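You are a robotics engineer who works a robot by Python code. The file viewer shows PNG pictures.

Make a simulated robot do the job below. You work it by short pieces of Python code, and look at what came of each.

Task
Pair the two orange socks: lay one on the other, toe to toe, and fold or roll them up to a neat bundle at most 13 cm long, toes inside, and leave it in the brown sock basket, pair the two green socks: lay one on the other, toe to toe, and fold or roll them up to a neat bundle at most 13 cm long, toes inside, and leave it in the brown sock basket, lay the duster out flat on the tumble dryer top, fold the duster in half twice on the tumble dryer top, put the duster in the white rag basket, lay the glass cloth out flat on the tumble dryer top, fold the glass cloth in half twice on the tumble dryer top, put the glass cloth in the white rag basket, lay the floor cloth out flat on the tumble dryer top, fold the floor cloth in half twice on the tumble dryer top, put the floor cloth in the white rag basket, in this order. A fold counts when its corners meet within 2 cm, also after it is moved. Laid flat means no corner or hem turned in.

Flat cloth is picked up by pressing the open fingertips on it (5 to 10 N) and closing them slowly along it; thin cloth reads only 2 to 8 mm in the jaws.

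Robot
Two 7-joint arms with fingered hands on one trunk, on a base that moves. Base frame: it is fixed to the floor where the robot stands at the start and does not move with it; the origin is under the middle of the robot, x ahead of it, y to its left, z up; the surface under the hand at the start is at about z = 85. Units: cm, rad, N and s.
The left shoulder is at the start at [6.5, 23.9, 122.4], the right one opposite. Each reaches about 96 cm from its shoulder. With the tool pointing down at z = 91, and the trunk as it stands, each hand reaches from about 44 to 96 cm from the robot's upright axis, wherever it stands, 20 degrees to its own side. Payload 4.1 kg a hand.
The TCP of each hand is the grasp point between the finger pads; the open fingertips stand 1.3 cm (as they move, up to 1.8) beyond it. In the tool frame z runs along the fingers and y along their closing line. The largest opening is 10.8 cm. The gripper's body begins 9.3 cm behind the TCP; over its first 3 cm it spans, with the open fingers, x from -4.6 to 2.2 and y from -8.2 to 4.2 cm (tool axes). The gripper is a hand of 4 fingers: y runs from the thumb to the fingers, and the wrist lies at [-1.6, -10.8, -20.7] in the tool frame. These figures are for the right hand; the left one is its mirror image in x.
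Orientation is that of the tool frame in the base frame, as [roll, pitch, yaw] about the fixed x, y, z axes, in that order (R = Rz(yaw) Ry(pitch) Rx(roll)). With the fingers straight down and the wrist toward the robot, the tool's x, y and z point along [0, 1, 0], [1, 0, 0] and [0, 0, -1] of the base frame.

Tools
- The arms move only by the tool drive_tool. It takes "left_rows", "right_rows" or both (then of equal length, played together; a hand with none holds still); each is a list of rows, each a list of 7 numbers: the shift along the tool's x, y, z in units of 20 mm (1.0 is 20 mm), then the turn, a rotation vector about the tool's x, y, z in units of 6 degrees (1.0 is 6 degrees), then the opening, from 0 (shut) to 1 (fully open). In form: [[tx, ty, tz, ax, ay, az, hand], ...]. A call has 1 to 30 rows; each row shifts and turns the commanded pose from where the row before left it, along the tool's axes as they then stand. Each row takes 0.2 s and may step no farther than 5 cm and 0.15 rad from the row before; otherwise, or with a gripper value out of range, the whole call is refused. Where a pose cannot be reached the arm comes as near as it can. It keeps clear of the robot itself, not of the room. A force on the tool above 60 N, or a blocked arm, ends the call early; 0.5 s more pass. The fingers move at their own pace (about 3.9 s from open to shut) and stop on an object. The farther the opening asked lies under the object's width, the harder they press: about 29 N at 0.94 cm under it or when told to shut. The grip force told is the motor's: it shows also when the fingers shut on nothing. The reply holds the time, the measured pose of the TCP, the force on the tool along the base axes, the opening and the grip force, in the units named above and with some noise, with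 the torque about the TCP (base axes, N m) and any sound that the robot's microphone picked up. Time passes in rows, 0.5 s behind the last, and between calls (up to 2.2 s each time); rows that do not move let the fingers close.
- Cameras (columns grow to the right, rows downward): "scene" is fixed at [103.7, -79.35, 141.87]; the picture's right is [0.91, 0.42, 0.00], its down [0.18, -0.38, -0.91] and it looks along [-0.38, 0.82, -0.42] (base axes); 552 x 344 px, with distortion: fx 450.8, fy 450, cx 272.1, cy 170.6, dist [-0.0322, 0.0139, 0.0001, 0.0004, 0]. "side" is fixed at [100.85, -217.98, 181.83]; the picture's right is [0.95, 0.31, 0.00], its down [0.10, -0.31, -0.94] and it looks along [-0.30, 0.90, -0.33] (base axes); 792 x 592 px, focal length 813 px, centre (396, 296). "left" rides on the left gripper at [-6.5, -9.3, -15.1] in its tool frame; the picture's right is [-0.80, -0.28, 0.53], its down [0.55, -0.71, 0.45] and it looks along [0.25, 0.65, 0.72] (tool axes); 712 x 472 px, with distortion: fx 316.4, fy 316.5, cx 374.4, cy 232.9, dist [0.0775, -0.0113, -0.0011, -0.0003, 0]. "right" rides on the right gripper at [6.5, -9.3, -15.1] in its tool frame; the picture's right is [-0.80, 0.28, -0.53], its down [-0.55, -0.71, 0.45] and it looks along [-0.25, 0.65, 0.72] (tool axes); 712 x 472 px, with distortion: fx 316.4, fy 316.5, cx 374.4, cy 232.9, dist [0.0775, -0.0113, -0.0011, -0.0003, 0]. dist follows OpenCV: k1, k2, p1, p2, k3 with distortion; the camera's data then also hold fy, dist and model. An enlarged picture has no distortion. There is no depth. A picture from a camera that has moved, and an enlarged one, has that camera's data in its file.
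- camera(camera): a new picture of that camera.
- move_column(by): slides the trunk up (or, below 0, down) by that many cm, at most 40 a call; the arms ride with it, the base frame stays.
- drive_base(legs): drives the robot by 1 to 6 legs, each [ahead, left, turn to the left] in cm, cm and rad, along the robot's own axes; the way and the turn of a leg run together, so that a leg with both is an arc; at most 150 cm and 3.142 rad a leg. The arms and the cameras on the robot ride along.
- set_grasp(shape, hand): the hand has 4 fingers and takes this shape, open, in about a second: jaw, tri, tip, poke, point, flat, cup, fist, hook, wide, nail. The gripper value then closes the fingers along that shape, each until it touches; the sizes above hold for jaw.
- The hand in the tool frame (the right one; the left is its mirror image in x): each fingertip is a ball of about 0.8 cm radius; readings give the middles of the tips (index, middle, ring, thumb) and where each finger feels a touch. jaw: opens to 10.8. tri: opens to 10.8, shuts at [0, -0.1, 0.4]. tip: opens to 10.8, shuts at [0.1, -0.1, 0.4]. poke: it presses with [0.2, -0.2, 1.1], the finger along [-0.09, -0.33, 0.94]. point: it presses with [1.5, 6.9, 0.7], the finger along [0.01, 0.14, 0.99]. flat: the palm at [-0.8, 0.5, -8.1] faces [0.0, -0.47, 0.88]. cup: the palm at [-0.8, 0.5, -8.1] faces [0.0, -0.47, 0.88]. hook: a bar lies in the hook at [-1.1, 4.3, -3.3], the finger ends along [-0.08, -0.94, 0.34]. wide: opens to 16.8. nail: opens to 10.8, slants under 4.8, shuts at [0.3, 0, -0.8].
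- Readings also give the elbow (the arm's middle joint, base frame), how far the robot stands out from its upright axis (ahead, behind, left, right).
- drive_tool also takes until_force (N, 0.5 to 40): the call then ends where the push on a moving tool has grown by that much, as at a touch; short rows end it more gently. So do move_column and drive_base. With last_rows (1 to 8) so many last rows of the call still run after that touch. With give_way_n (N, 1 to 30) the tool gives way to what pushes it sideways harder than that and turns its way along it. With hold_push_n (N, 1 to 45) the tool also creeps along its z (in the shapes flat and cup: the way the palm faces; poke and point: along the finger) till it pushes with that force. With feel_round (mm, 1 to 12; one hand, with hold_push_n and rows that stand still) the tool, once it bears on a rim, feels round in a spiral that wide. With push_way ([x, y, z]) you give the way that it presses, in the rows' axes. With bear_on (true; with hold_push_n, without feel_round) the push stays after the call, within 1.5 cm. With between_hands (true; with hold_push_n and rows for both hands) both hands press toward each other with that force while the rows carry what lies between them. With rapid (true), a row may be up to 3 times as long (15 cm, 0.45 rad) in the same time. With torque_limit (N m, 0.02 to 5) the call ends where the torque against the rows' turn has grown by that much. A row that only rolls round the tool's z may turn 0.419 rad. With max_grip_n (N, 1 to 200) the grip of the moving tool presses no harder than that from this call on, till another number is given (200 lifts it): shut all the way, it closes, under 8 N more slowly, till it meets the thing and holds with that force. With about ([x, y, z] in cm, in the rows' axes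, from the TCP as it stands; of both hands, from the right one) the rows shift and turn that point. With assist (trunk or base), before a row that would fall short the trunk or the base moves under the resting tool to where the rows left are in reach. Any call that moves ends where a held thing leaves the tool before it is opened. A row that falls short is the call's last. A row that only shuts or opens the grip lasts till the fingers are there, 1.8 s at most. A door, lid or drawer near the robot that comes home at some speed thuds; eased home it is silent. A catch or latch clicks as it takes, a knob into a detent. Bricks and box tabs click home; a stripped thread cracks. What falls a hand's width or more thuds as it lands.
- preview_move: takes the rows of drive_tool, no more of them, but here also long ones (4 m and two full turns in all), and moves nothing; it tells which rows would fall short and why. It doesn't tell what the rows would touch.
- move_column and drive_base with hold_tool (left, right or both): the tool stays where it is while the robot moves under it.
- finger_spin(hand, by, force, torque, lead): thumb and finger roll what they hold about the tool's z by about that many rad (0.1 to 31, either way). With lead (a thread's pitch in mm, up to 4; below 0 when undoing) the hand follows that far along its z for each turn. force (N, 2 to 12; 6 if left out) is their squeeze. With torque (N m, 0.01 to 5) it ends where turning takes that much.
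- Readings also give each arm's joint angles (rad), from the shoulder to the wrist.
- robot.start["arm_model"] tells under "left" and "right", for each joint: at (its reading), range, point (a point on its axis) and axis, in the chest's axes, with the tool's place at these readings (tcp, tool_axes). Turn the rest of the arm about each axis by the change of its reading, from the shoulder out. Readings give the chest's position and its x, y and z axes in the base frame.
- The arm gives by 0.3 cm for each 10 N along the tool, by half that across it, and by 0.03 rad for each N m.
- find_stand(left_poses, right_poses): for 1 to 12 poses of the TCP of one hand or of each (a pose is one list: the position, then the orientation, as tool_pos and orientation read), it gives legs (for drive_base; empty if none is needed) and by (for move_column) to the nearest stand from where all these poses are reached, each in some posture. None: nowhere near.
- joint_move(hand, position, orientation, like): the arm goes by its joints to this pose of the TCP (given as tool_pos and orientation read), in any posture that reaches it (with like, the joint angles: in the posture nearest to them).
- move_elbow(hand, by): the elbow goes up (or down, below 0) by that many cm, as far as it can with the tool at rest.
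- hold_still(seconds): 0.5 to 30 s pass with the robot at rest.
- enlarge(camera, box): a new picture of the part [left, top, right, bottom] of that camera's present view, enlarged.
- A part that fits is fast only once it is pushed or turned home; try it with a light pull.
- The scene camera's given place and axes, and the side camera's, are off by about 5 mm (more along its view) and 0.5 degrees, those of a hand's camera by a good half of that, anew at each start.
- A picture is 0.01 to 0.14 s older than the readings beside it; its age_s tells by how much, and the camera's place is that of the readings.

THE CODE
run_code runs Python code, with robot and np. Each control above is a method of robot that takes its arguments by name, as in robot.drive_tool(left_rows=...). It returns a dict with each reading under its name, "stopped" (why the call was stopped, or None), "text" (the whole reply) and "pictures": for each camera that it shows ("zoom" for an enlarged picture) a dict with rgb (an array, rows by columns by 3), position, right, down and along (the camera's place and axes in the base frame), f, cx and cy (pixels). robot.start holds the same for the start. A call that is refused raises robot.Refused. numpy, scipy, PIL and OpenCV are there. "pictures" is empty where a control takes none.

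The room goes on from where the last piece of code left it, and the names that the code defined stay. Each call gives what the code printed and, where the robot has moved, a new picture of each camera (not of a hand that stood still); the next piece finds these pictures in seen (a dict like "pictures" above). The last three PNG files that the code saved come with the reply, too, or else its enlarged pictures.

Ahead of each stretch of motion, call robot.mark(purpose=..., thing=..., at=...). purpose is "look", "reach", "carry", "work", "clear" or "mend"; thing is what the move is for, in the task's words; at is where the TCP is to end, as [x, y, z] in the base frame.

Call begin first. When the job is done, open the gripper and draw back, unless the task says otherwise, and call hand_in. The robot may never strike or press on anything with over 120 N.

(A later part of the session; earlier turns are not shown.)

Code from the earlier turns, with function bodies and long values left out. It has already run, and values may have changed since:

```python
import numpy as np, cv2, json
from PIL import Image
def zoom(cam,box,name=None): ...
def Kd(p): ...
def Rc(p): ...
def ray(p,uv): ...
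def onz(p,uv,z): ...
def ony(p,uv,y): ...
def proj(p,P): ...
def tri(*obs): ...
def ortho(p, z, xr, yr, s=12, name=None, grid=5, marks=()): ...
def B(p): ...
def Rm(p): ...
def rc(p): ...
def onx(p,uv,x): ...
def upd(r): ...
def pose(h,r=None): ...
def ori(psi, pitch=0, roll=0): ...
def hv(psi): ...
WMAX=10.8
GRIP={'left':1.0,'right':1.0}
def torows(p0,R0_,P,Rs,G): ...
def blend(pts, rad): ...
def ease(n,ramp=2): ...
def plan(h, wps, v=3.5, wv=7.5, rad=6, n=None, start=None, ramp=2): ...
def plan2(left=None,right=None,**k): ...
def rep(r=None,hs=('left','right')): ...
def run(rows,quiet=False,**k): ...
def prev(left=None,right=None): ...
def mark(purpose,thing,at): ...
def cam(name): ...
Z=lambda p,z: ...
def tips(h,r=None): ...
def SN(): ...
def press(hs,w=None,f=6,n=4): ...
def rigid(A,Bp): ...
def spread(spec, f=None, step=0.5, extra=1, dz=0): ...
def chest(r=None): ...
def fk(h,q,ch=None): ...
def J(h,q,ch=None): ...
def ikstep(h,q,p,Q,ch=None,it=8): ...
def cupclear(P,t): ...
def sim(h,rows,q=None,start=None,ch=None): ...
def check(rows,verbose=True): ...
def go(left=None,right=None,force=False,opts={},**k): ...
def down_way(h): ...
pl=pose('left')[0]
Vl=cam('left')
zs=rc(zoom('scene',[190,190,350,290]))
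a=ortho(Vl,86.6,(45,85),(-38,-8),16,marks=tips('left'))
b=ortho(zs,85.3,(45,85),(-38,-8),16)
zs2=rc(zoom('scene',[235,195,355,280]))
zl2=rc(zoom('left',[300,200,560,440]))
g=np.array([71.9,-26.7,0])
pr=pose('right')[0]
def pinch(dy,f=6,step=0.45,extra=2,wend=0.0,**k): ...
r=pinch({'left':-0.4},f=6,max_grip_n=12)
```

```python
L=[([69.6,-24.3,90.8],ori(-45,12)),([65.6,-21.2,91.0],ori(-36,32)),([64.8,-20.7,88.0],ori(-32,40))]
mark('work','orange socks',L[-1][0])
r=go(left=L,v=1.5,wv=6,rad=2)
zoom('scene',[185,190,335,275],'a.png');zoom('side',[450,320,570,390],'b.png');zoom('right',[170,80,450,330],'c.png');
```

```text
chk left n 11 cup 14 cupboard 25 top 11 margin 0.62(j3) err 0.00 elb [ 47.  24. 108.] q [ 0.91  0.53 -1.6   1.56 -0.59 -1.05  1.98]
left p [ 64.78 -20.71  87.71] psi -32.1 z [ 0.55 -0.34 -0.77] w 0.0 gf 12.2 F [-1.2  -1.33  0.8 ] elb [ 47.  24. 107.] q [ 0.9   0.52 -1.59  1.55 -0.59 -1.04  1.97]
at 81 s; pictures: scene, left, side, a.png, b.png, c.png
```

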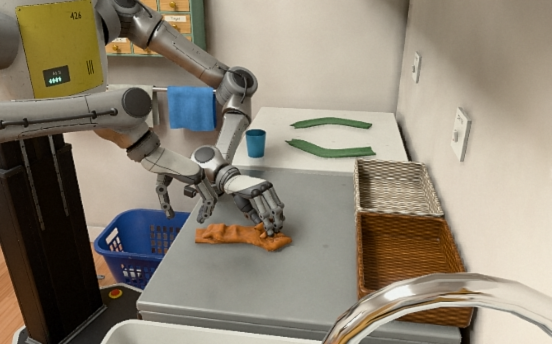

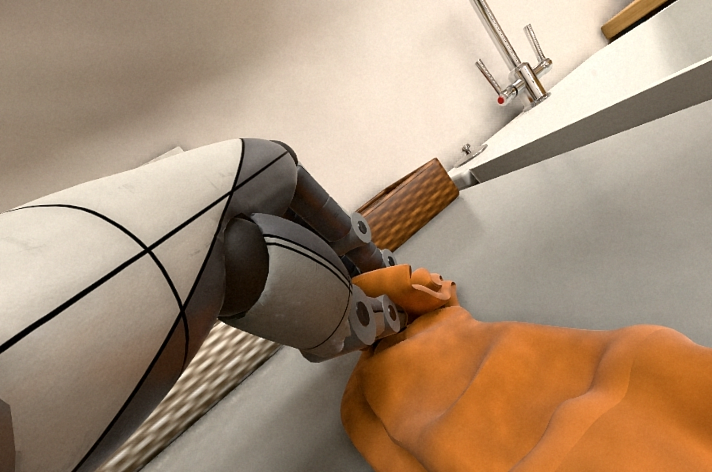

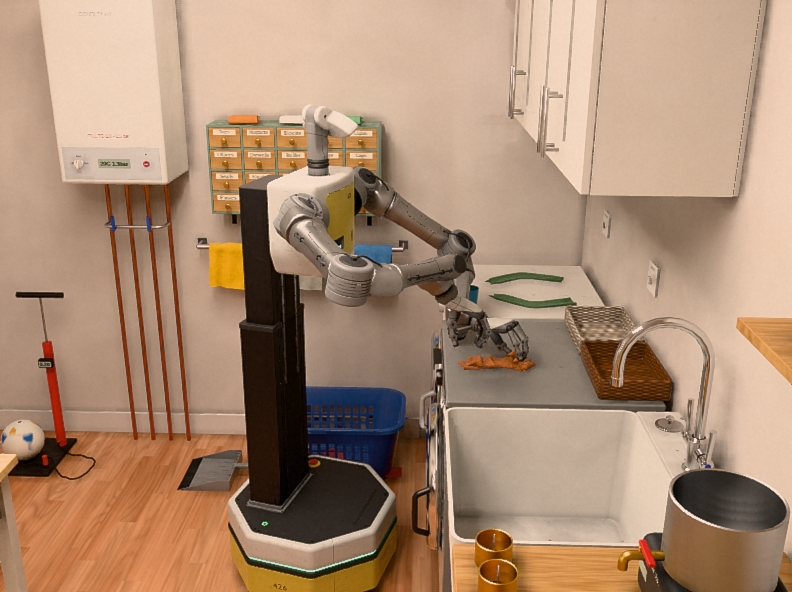

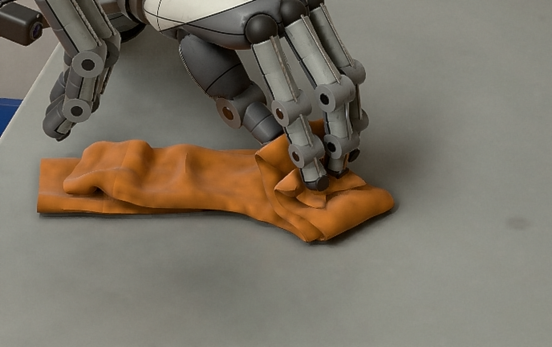

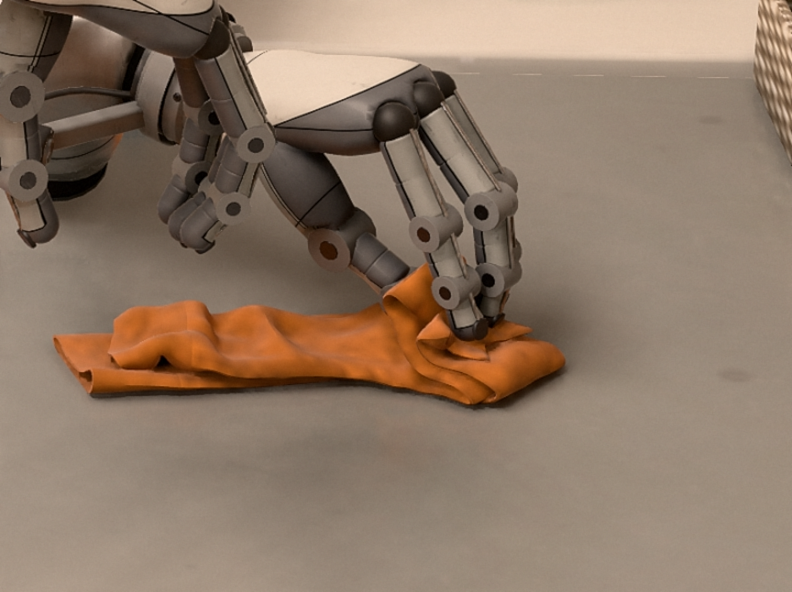

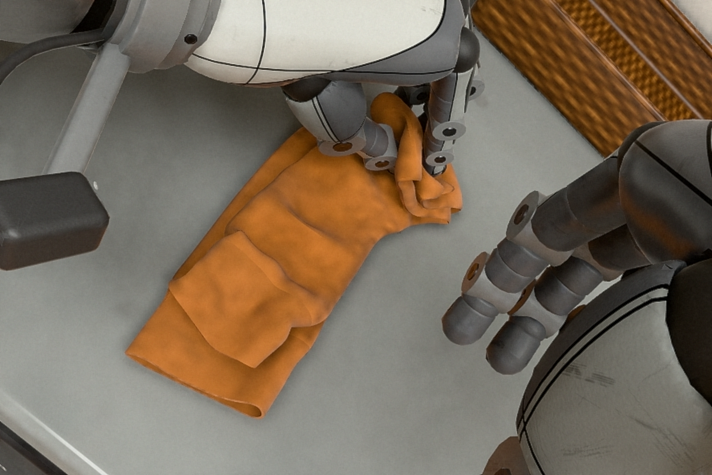

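```python
pl,Ql=pose('left')
mark('clear','orange socks',[60,0,102])
r=spread({'left':(2.6,0.4)},step=0.5,extra=0)
pl,Ql=pose('left')
L=[(pl-4.5*Ql[:,2]+[0,0,1],),([60,-10,99],ori(-32,15)),([61,-2,101],ori(-30,5))]
gc=np.array([50.2,-19.8,0])
r=go(left=L,v=3,rad=3)
mark('reach','orange socks',Z(gc,91))
r=go(right=[(Z(gc,94),ori(5,0),4.5),(Z(gc,91),)],v=3,rad=3)
Vl=cam('left');Vr=cam('right');zs=rc(zoom('scene',[185,190,335,275],'b.png'))
a=ortho(Vl,86,(42,76),(-32,-8),16);b=ortho(Vr,85.8,(42,76),(-32,-8),16,marks=tips('right'));c=ortho(zs,85.8,(42,76),(-32,-8),16)
Image.fromarray(np.hstack([a,b,c])).save('a.png');zoom('side',[450,330,550,390],'c.png');
```

```text
left p [ 65.31 -21.03  88.2 ] psi -32.0 z [ 0.55 -0.34 -0.77] w 2.52 gf 0.1 F [-1.6  -1.63  1.6 ] elb [ 47.  24. 107.] q [ 0.91  0.52 -1.58  1.54 -0.58 -1.04  1.96]
 chk left n 11 cup 14 cupboard 26 top 12 margin 0.22(j4) err 0.00 elb [ 48.  39. 127.] q [ 1.19  1.11 -1.49  2.29  0.51 -1.12  1.49]
left p [ 61.04  -1.92 100.91] psi -30.1 z [ 0.08 -0.05 -1.  ] w 2.63 gf 0.1 F [-1.1  -2.08  0.1 ] elb [ 48.  39. 127.] q [ 1.22  1.12 -1.52  2.29  0.51 -1.11  1.51]
 chk right n 6 cup 48 cupboard 40 top 22 margin 0.39(j5) err 0.00 elb [ 26. -53. 117.] q [ 1.04  0.8  -1.18  2.01 -2.47  1.24 -2.03]
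right p [ 50.14 -19.88  91.03] psi 5.5 z [-0.  0. -1.] w 4.51 gf 0.0 F [ 0.97  0.87 -1.2 ] elb [ 26. -53. 117.] q [ 1.04  0.81 -1.19  2.01 -2.46  1.22 -2.04]
at 88 s; pictures: scene, right, left, side, b.png, a.png, c.png
```

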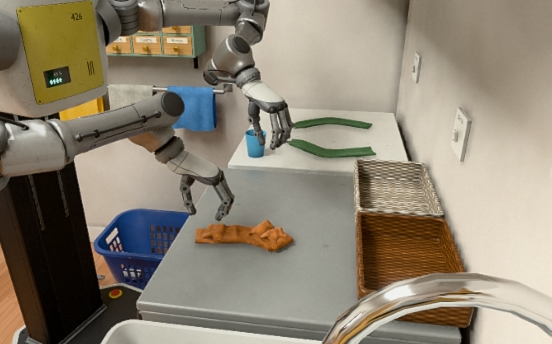

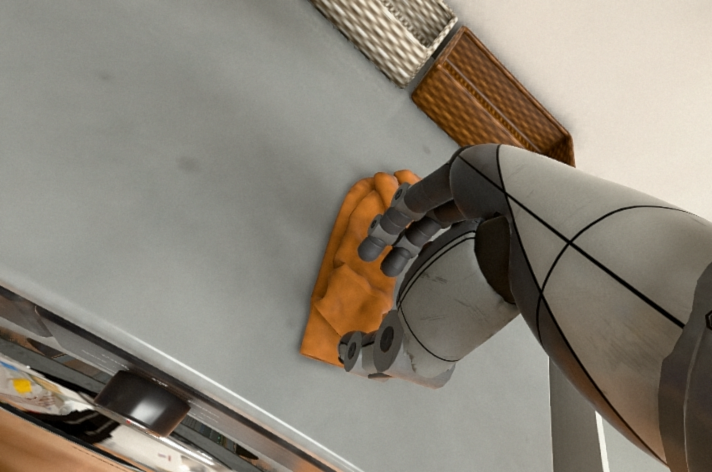

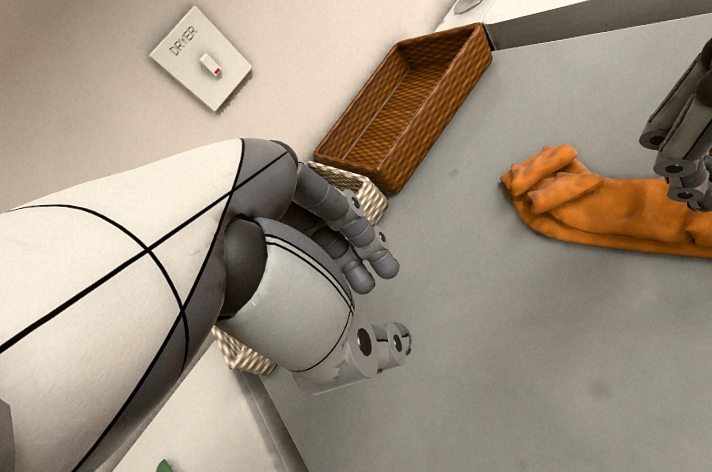

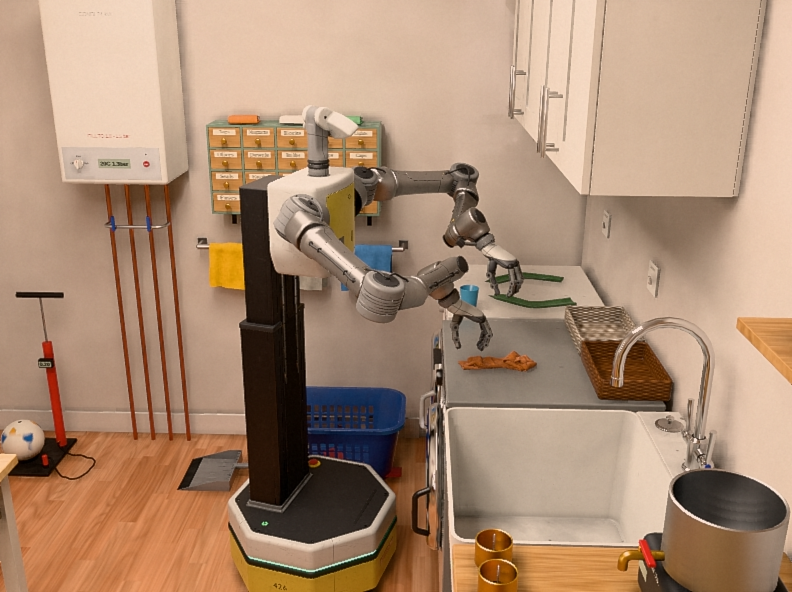

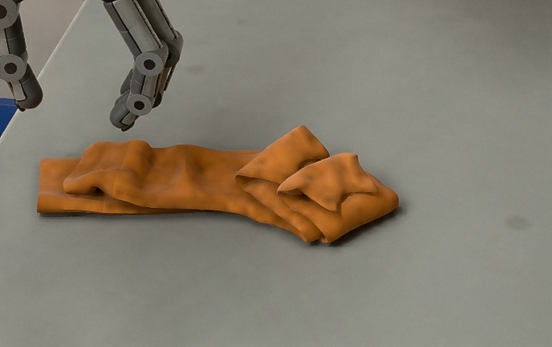

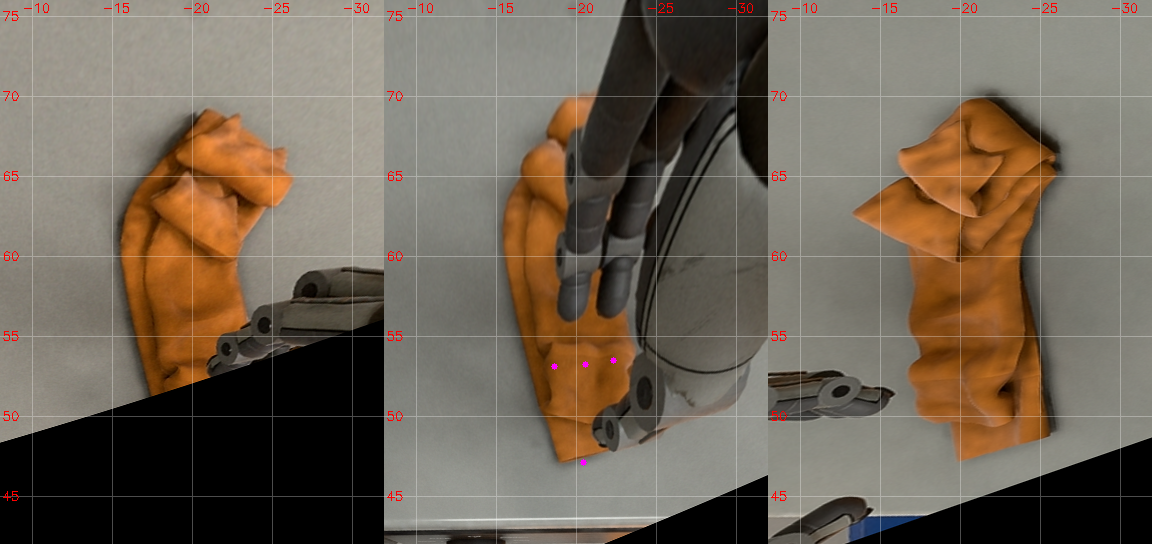

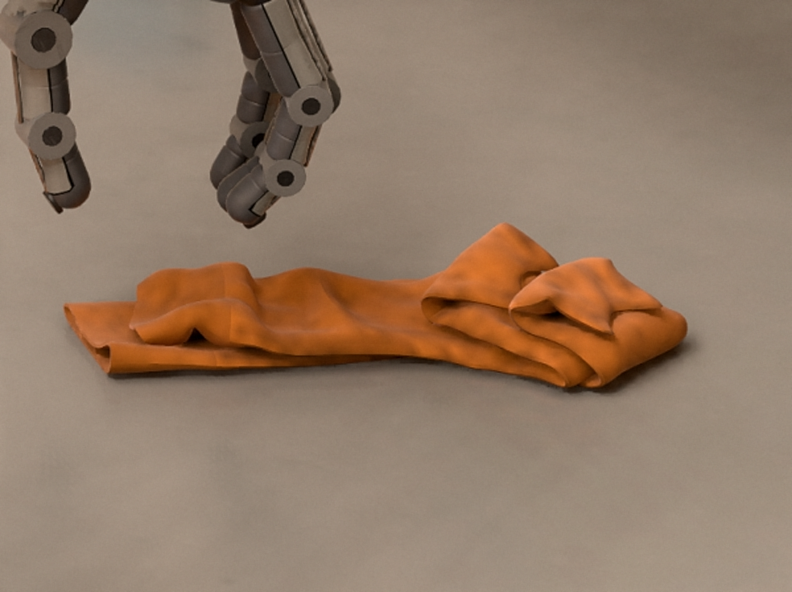

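```python
gc=np.array([49.6,-21.0,0])
mark('reach','orange socks',Z(gc,86.4))
r=go(right=[(Z(gc,89),ori(10,0),3.8),(Z(gc,86.7),)],v=1.2,rad=2)
r=press(['right'],f=7,n=5)
zoom('side',[445,330,525,385],'a.png')
mark('work','orange socks',[67.5,-22.3,89.3])
r=pinch({'right':0.45},f=6,max_grip_n=15)
pr=pose('right')[0]
r=go(right=[(Z(pr,91)+1.0*hv(10),ori(8,0))],v=1.2)
print(r['right_fingertips'])
zoom('scene',[185,190,305,265],'b.png');zoom('side',[450,325,545,390],'c.png');
```

```text
chk right n 6 cup 48 cupboard 43 top 18 margin 0.35(j5) err 0.00 elb [ 25. -54. 115.] q [ 0.98  0.83 -1.24  1.97 -2.51  1.08 -2.12]
right p [ 49.62 -20.99  86.71] psi 9.6 z [ 0.  0. -1.] w 3.74 gf 0.1 F [ 0.45 -3.24  1.2 ] elb [ 25. -54. 115.] q [ 0.98  0.83 -1.24  1.97 -2.52  1.09 -2.1 ]
right p [ 49.69 -21.02  86.48] psi 9.5 z [ 0.01  0.   -1.  ] w 3.92 gf 0.0 F [ 1.61 -0.55  6.5 ] elb [ 24. -54. 115.] q [ 0.97  0.83 -1.24  1.97 -2.53  1.08 -2.1 ]
right p [ 51.24 -20.67  86.4 ] psi 9.6 z [ 0.01  0.   -1.  ] w 0.88 gf 14.6 F [-0.63 -3.36  7.  ] elb [ 25. -53. 115.] q [ 0.99  0.8  -1.24  1.91 -2.5   1.06 -2.13]
 chk right n 6 cup 48 cupboard 42 top 18 margin 0.37(j5) err 0.00 elb [ 27. -53. 118.] q [ 1.06  0.81 -1.2   1.93 -2.42  1.14 -2.12]
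right p [ 52.27 -20.55  90.64] psi 8.3 z [-0.01 -0.01 -1.  ] w 0.36 gf 14.5 F [ 1.07 -1.75 -3.2 ] elb [ 27. -53. 118.] q [ 1.07  0.81 -1.21  1.93 -2.41  1.14 -2.12]
[[0.92, 0.76, 0.38], [-0.96, 0.8, 0.29], [-2.76, 0.38, -0.04], [0.1, -0.28, 0.15]]
at 96 s; pictures: scene, right, side, a.png, b.png, c.png
```

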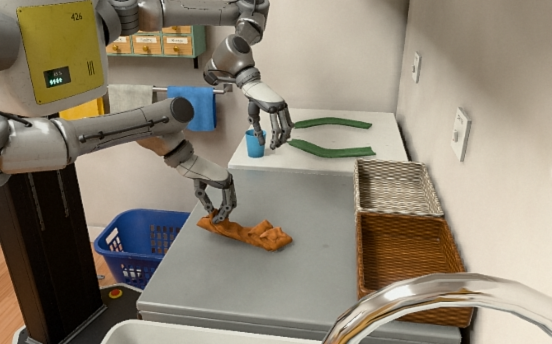

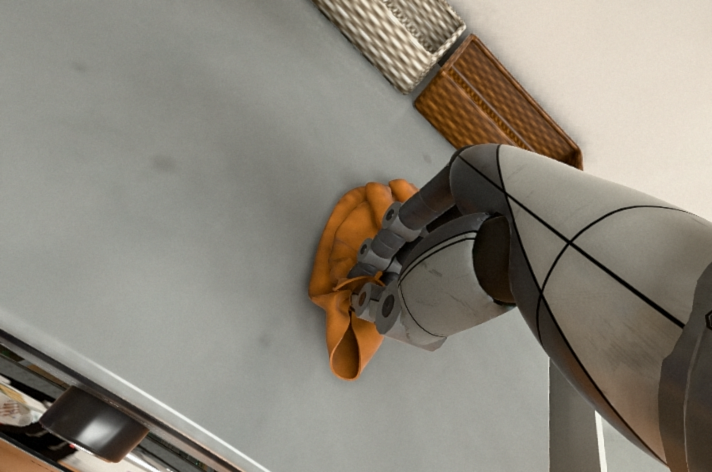

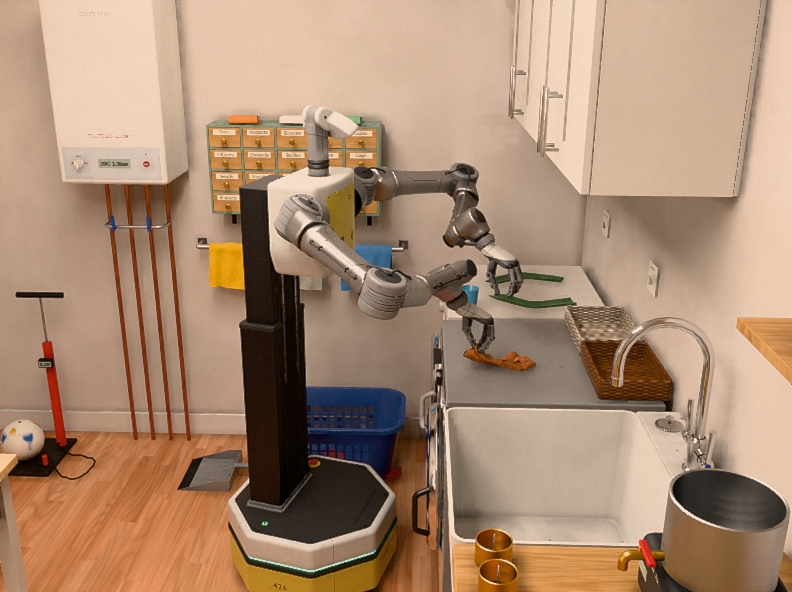

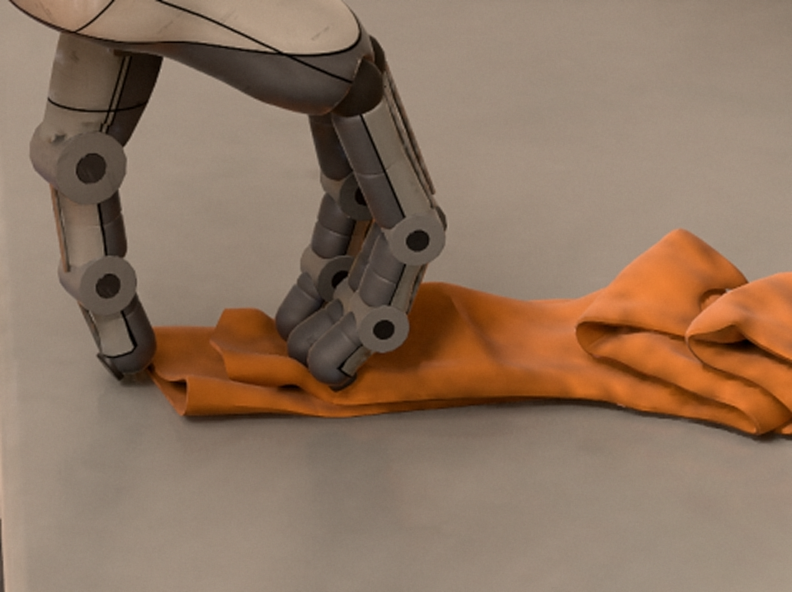

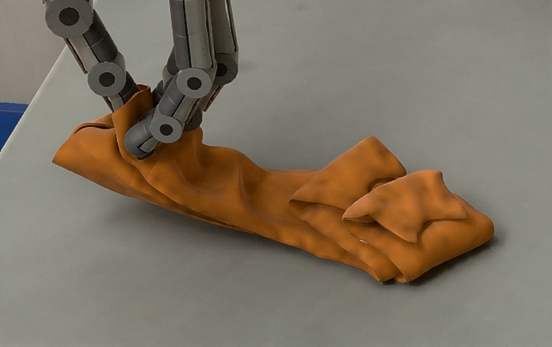

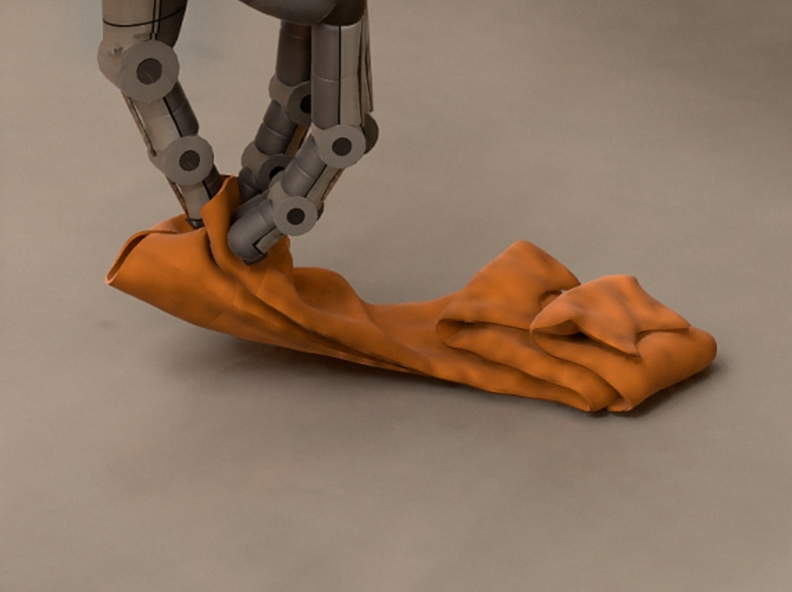

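```python
for pt in (-50,-42,-35):
    Rr=[([55.5,-20.2,94.5],ori(4,-12)),([62,-20.6,96],ori(-4,-28)),([67,-22,93],ori(-12,pt)),([68.0,-22.6,89.8],ori(-14,pt))]
    rows=plan2(right=Rr,v=1.8,wv=6,rad=3); ok=check(rows); t=robot.preview_move(**rows)['text']; print(pt,ok,t[:200])
    if ok and 'every row' in t: break
mark('work','orange socks',Rr[-1][0])
r=run(rows)
zoom('scene',[225,190,335,270],'b.png');zoom('side',[470,325,565,390],'c.png');zoom('left',[480,110,712,290],'a.png');
```

```text
chk right n 15 cup 37 cupboard 19 top 11 margin 0.00(j4) err 37.29 elb [ 38. -11. 129.] q [ 1.7  -0.27 -0.71  0.03 -2.07  1.26 -3.  ]
-50 False right hand would fall short: row 12, 13, 14 (row 12: joint 4, 7 at its end (1 is at the shoulder); short by 1.0 cm and 0.052 rad; no clear posture reaches the last pose from here; it does with the bas
 chk right n 14 cup 48 cupboard 27 top 23 margin 0.00(j4) err 5.23 elb [ 40. -24. 121.] q [ 1.42  0.03 -1.11  0.03 -1.75  1.41 -3.  ]
-42 False right hand would fall short: row 13 (row 13: joint 4, 7 at its end (1 is at the shoulder); short by 1.0 cm and 0.017 rad; another posture of the arm reaches the last pose; with assist the robot looks 
 chk right n 14 cup 48 cupboard 27 top 23 margin 0.28(j7) err 0.00 elb [ 39. -34. 119.] q [ 1.32  0.27 -1.16  0.49 -1.8   1.37 -2.72]
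-35 True every row is in reach
right fingertips at the last pose, as now bent (base frame): [[71.9, -2.6, 89.1], [72.0, -4.4, 89.1], [71.9, -6.2, 89.6], [71.2, -3.3, 89.9]]
right p [ 67.97 -22.56  89.88] psi -14.0 z [-0.55  0.14 -0.82] w 0.36 gf 15.0 F [ 1.22 -1.59 -3.  ] elb [ 39. -34. 120.] q [ 1.32  0.29 -1.17  0.52 -1.79  1.36 -2.7 ]
at 100 s; pictures: scene, right, side, b.png, c.png, a.png
```

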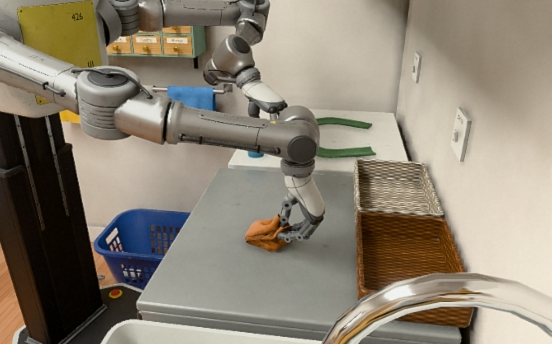

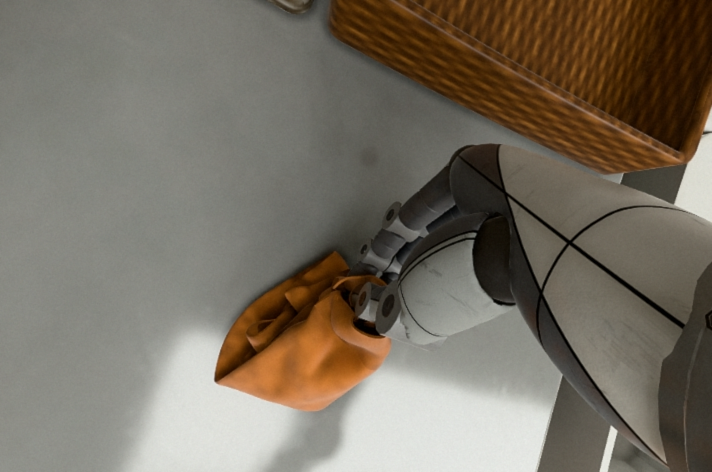

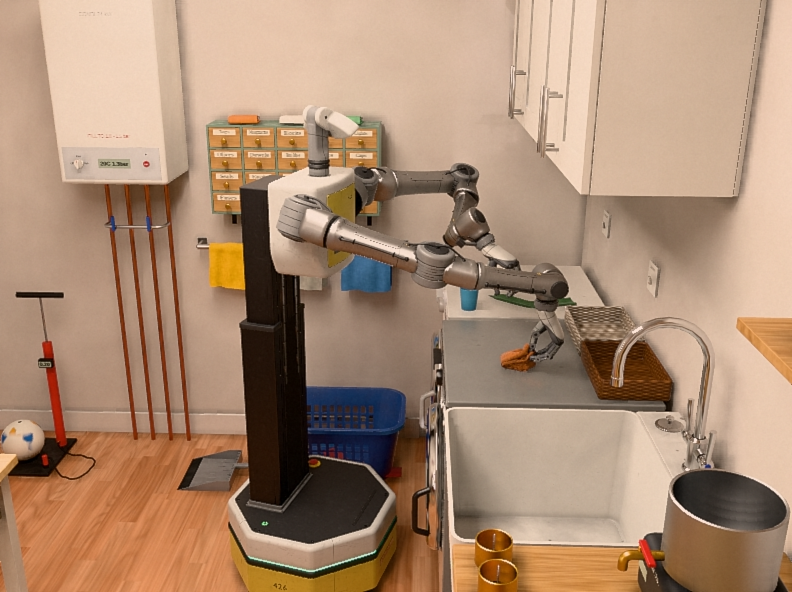

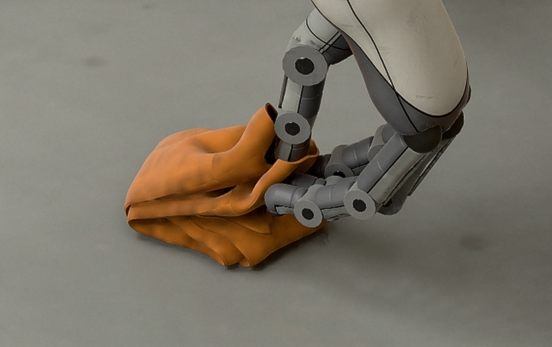

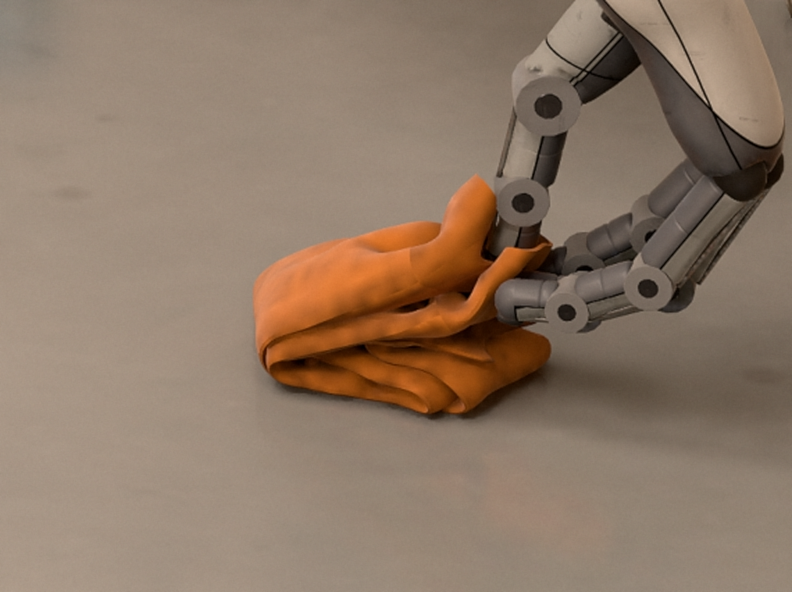

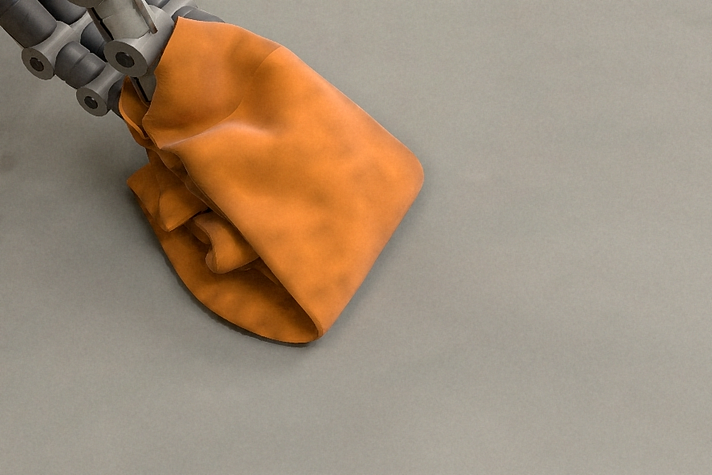

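```python
Vl=cam('left');Vr=cam('right')
a=ortho(Vr,85.5,(53,76),(-32,-10),22);b=ortho(Vr,87.3,(53,76),(-32,-10),22);c=ortho(Vr,89,(53,76),(-32,-10),22)
Image.fromarray(np.hstack([a,b,c])).save('a.png');zoom('right',[190,220,430,430],'b.png');
```

```text
at 100 s; pictures: a.png, b.png
```

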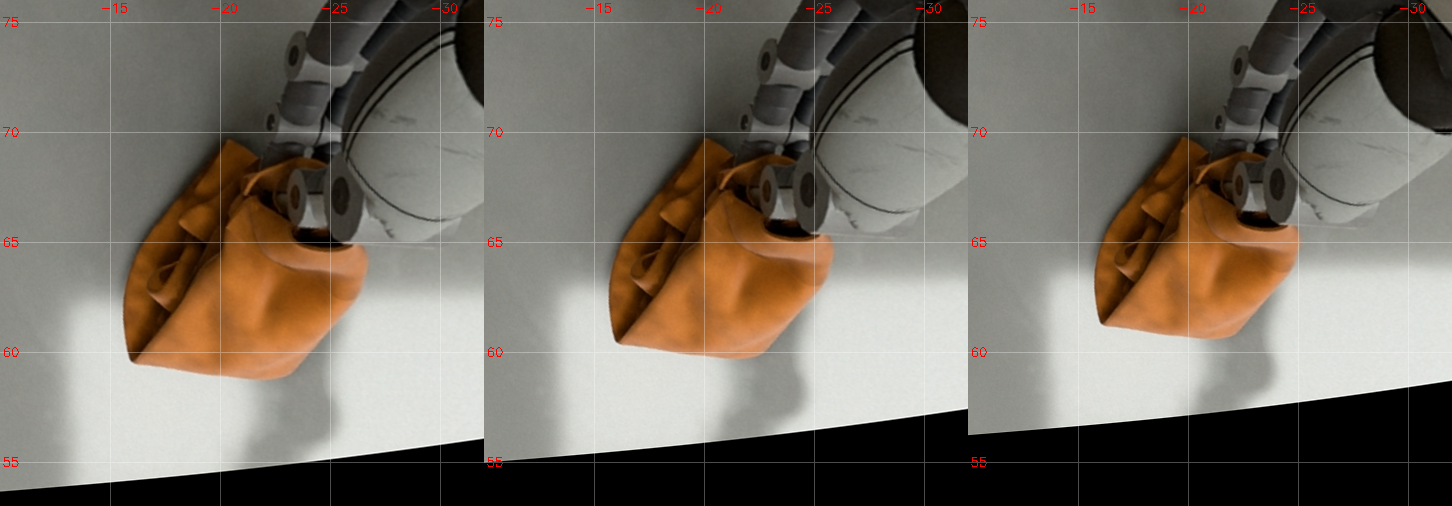

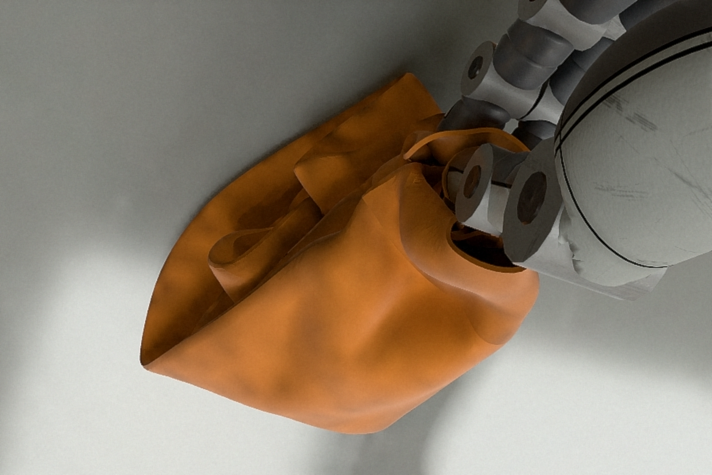

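```python
mark('work','orange socks',[69,-21.2,89.2])
r=go(right=[([69.0,-21.2,89.2],ori(-10,-30))],v=0.8,wv=4)
mark('clear','orange socks',[72,-22,96])
r=spread({'right':(2.2,-0.45)},step=0.5,extra=0)
pr=pose('right')[0]
r=go(right=[(pr+[3.0,-0.6,0.6],ori(-10,-18)),([72.5,-22,95],ori(0,-8),6)],v=1.8,wv=6,rad=2)
zoom('scene',[225,190,335,270],'b.png');zoom('side',[470,325,565,390],'c.png');zoom('left',[480,110,712,290],'a.png');
```

```text
chk right n 5 cup 51 cupboard 31 top 22 margin 0.30(j7) err 0.00 elb [ 39. -34. 119.] q [ 1.31  0.28 -1.18  0.58 -1.83  1.29 -2.71]
right p [ 69.01 -21.24  89.23] psi -9.7 z [-0.49  0.09 -0.87] w 0.36 gf 15.1 F [ 0.49 -0.86  0.2 ] elb [ 39. -34. 119.] q [ 1.31  0.28 -1.19  0.57 -1.83  1.29 -2.71]
right p [ 68.39 -21.14  89.52] psi -9.8 z [-0.49  0.09 -0.87] w 2.09 gf 0.0 F [ 2.74 -0.97 -3.7 ] elb [ 38. -35. 119.] q [ 1.31  0.31 -1.19  0.63 -1.83  1.3  -2.68]
 chk right n 7 cup 51 cupboard 28 top 23 margin 0.35(j7) err 0.00 elb [ 37. -42. 122.] q [ 1.33  0.5  -1.22  1.01 -1.98  1.04 -2.58]
right p [ 72.47 -21.99  95.12] psi -0.2 z [-0.14 -0.   -0.99] w 5.8 gf 0.0 F [ 0.02 -1.77 -2.7 ] elb [ 36. -41. 122.] q [ 1.32  0.49 -1.19  1.01 -2.    1.06 -2.58]
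at 105 s; pictures: scene, right, side, b.png, c.png, a.png
```

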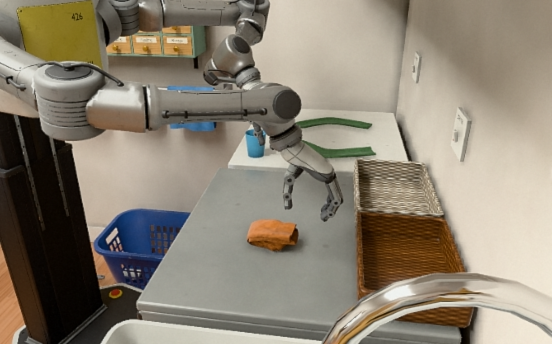

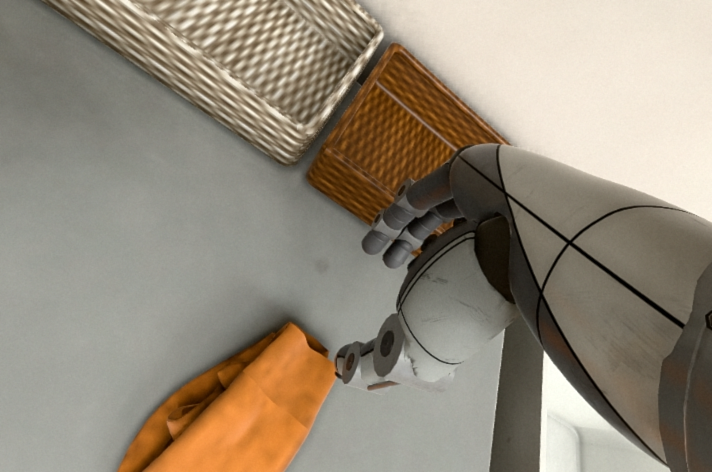

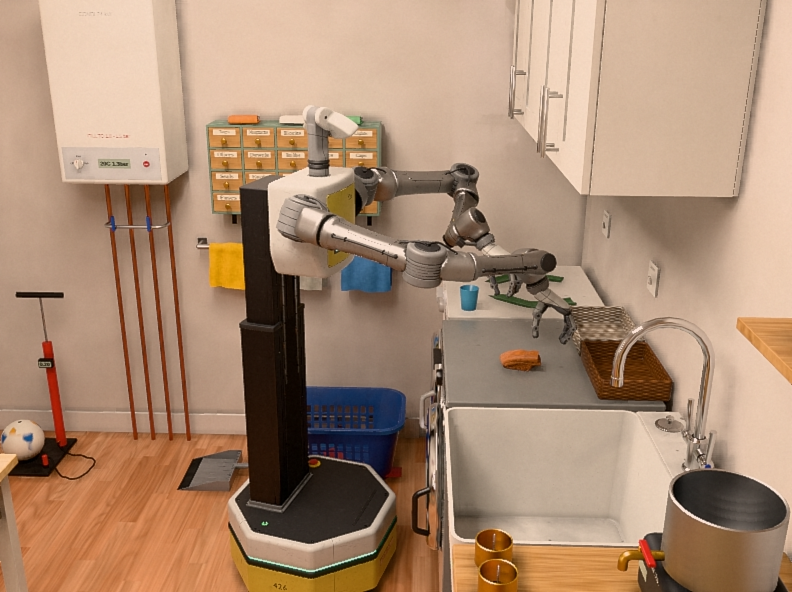

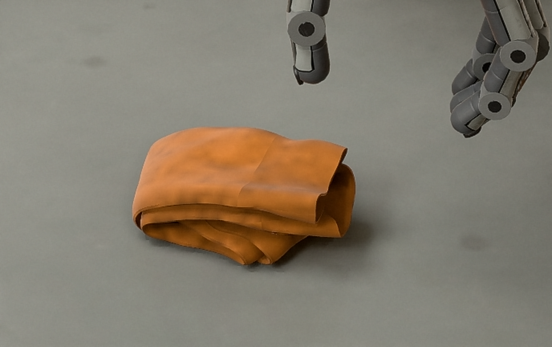

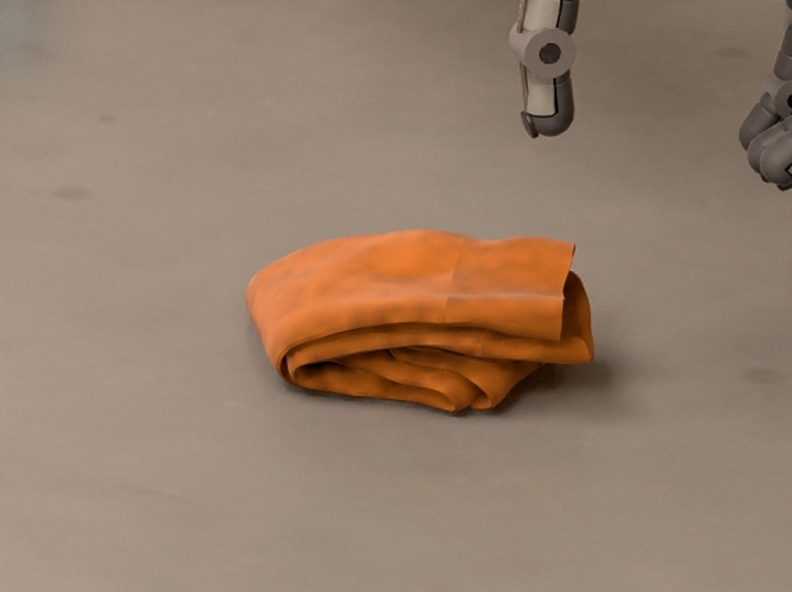

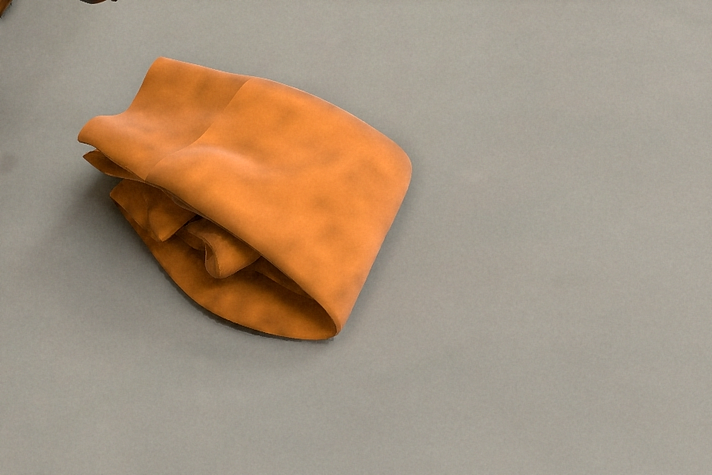

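```python
zs=rc(zoom('scene',[225,190,335,270]));zd=rc(zoom('side',[470,325,565,390]));zl=rc(zoom('left',[480,110,712,290]))
print('cuffB -V',tri((zs,(319,200)),(zl,(160,58))))
print('cuffB +V',tri((zs,(347,150)),(zl,(80,135))))
print('P -V',tri((zs,(133,212)),(zl,(411,168))))
print('P +V',onz(zl,(340,330),86.2))
print('cuffA -V',tri((zs,(344,237)),(zd,(592,361))), onz(zs,(344,237),87.3))
print('cuffA +V',tri((zs,(352,170)),(zl,(85,157))))
print('Q +V',onz(zl,(112,195),85.7),'Q -V',onz(zs,(270,264),85.3))
Vr=cam('right')
a=ortho(Vr,85.5,(53,76),(-32,-10),22);b=ortho(Vr,88,(53,76),(-32,-10),22);c=ortho(zl,88,(53,76),(-32,-10),22)
Image.fromarray(np.hstack([a,b,c])).save('a.png')
```

```text
cuffB -V (array([ 69.19, -24.86,  89.04]), [0.38, 0.38])
cuffB +V (array([ 70.15, -20.36,  89.25]), [0.29, 0.29])
P -V (array([ 59.47, -23.16,  86.31]), [0.38, 0.38])
P +V [ 58.42 -16.52  86.2 ]
cuffA -V (array([ 70.35, -24.25,  87.43]), [0.64, 0.64]) [ 70.81 -24.92  87.3 ]
cuffA +V (array([ 70.37, -20.2 ,  87.95]), [0.34, 0.34])
Q +V [ 69.33 -20.05  85.7 ] Q -V [ 67.16 -24.92  85.3 ]
at 105 s; pictures: a.png
```

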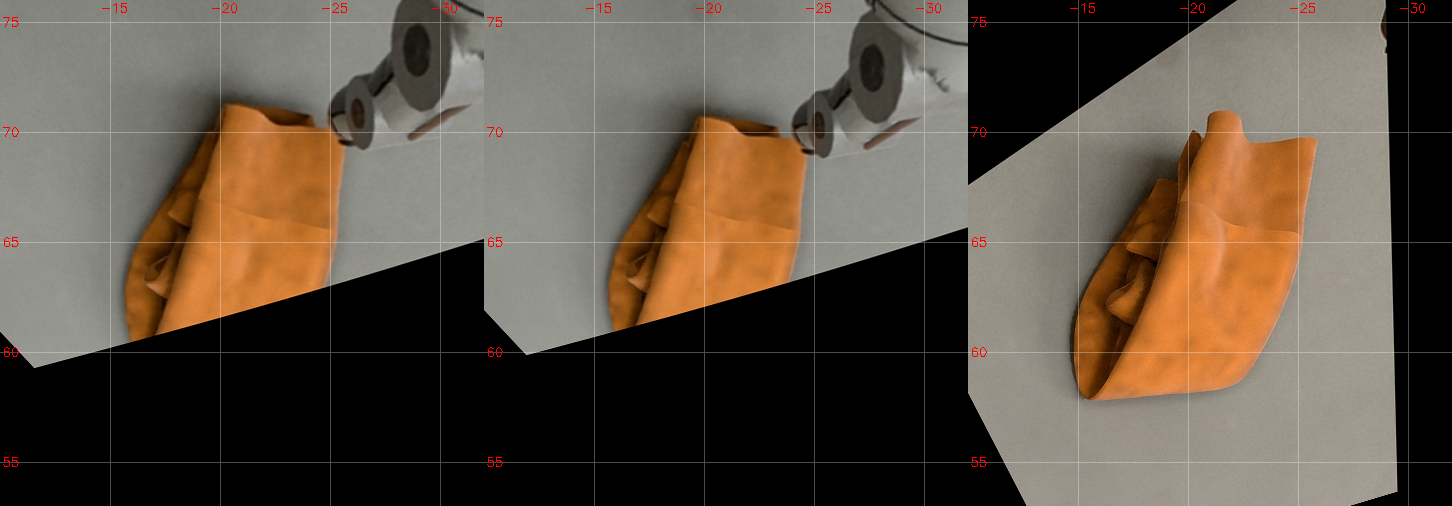

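```python
g=np.array([63.5,-20.5,0])
mark('reach','orange socks',Z(g,86.4))
r=go(right=[(Z(g,94),ori(-26,0),10.8)],v=1.5,n=9)
r=go(right=[(Z(g,86.5),)],v=1.2,opts=dict(until_force=8))
zoom('scene',[225,190,335,270],'b.png');zoom('side',[470,325,565,390],'c.png');zoom('left',[480,110,712,290],'a.png');
```

```text
chk right n 9 cup 45 cupboard 28 top 26 margin 0.48(j7) err 0.00 elb [ 35. -45. 122.] q [ 1.3   0.58 -1.29  1.55 -2.38  1.39 -1.66]
right p [ 63.54 -20.53  93.88] psi -25.8 z [ 0.  0. -1.] w 10.54 gf 0.0 F [ 0.82 -1.16 -0.9 ] elb [ 35. -45. 122.] q [ 1.31  0.58 -1.3   1.55 -2.38  1.38 -1.66]
 chk right n 9 cup 42 cupboard 34 top 18 margin 0.38(j5) err 0.00 elb [ 35. -43. 118.] q [ 1.22  0.52 -1.35  1.46 -2.48  1.29 -1.63]
right p [ 63.44 -20.43  86.6 ] psi -25.8 z [ 0.01 -0.   -1.  ] w 10.54 gf 0.0 F [ 1.89 -1.05 -1.1 ] elb [ 35. -43. 118.] q [ 1.22  0.52 -1.34  1.47 -2.48  1.3  -1.63]
at 112 s; pictures: scene, right, side, b.png, c.png, a.png
```

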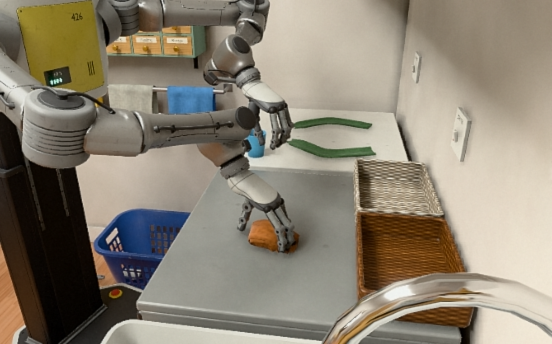

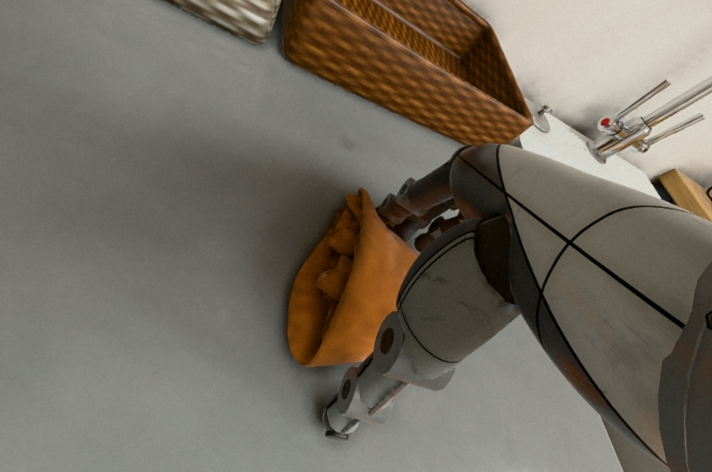

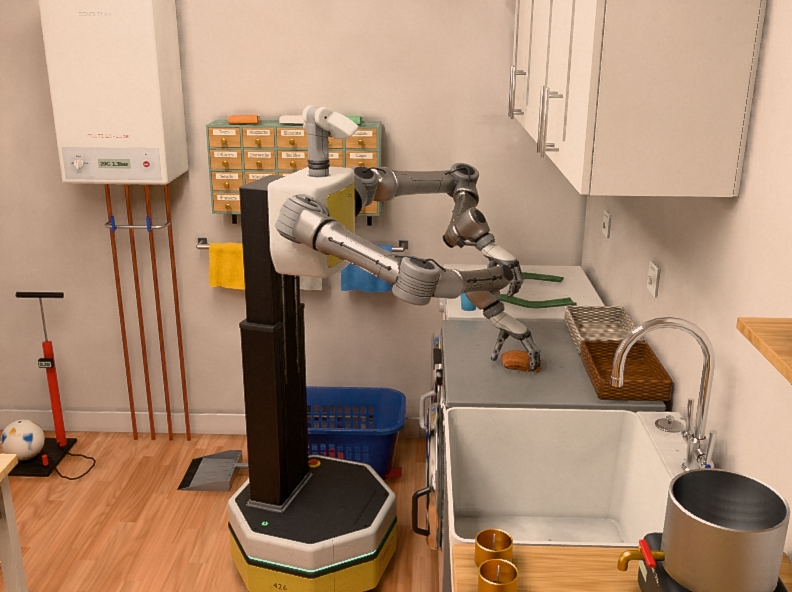

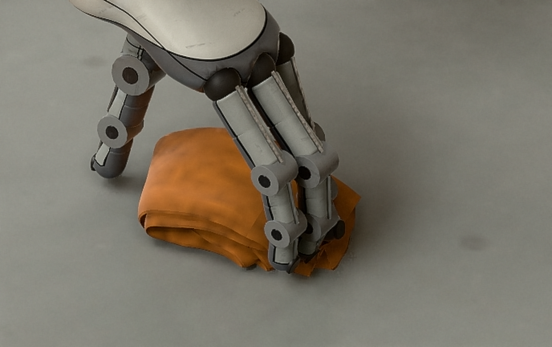

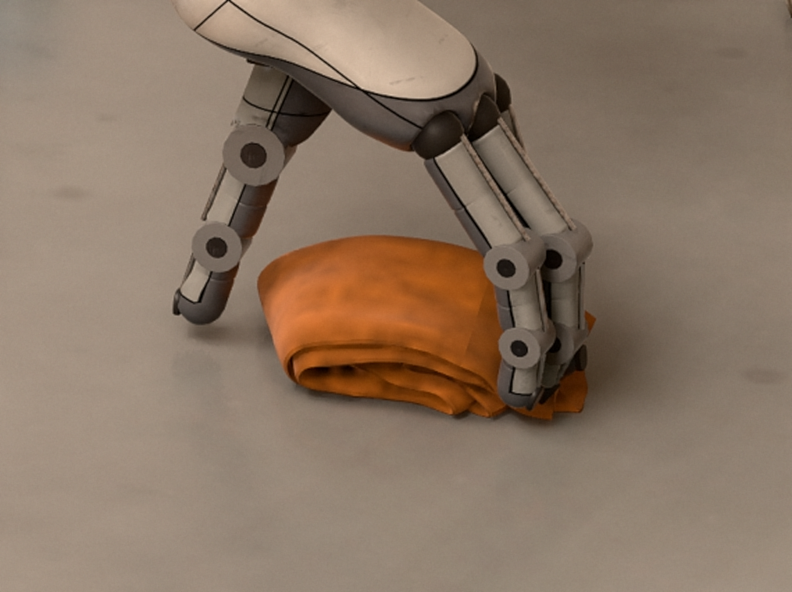

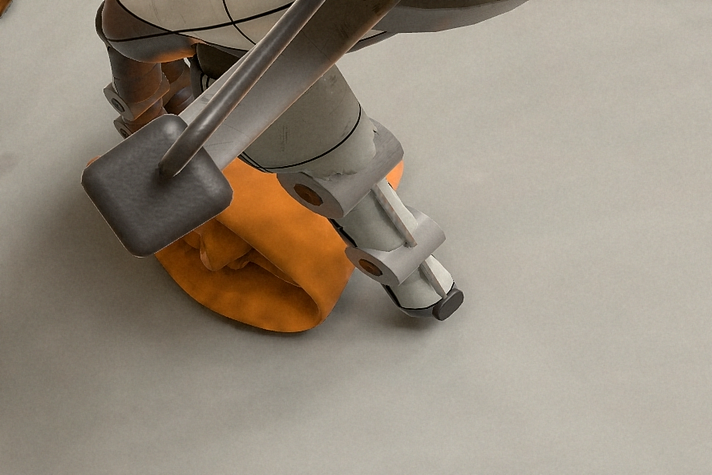

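```python
mark('work','orange socks',Z(g,86.5))
ws=np.linspace(10.3,5.0,11)
r=run({'right_rows':[[0,0,0,0,0,0,w/WMAX] for w in ws]},max_grip_n=10)
zoom('scene',[225,190,335,270],'b.png');zoom('side',[470,325,565,390],'c.png');zoom('right',[250,150,470,420],'a.png');
```

```text
right p [ 63.44 -20.43  86.6 ] psi -25.8 z [ 0. -0. -1.] w 4.02 gf 1.7 F [ 0.9 -1.6 -0.3] elb [ 35. -43. 118.] q [ 1.22  0.52 -1.34  1.46 -2.48  1.3  -1.63]
at 115 s; pictures: scene, right, side, b.png, c.png, a.png
```

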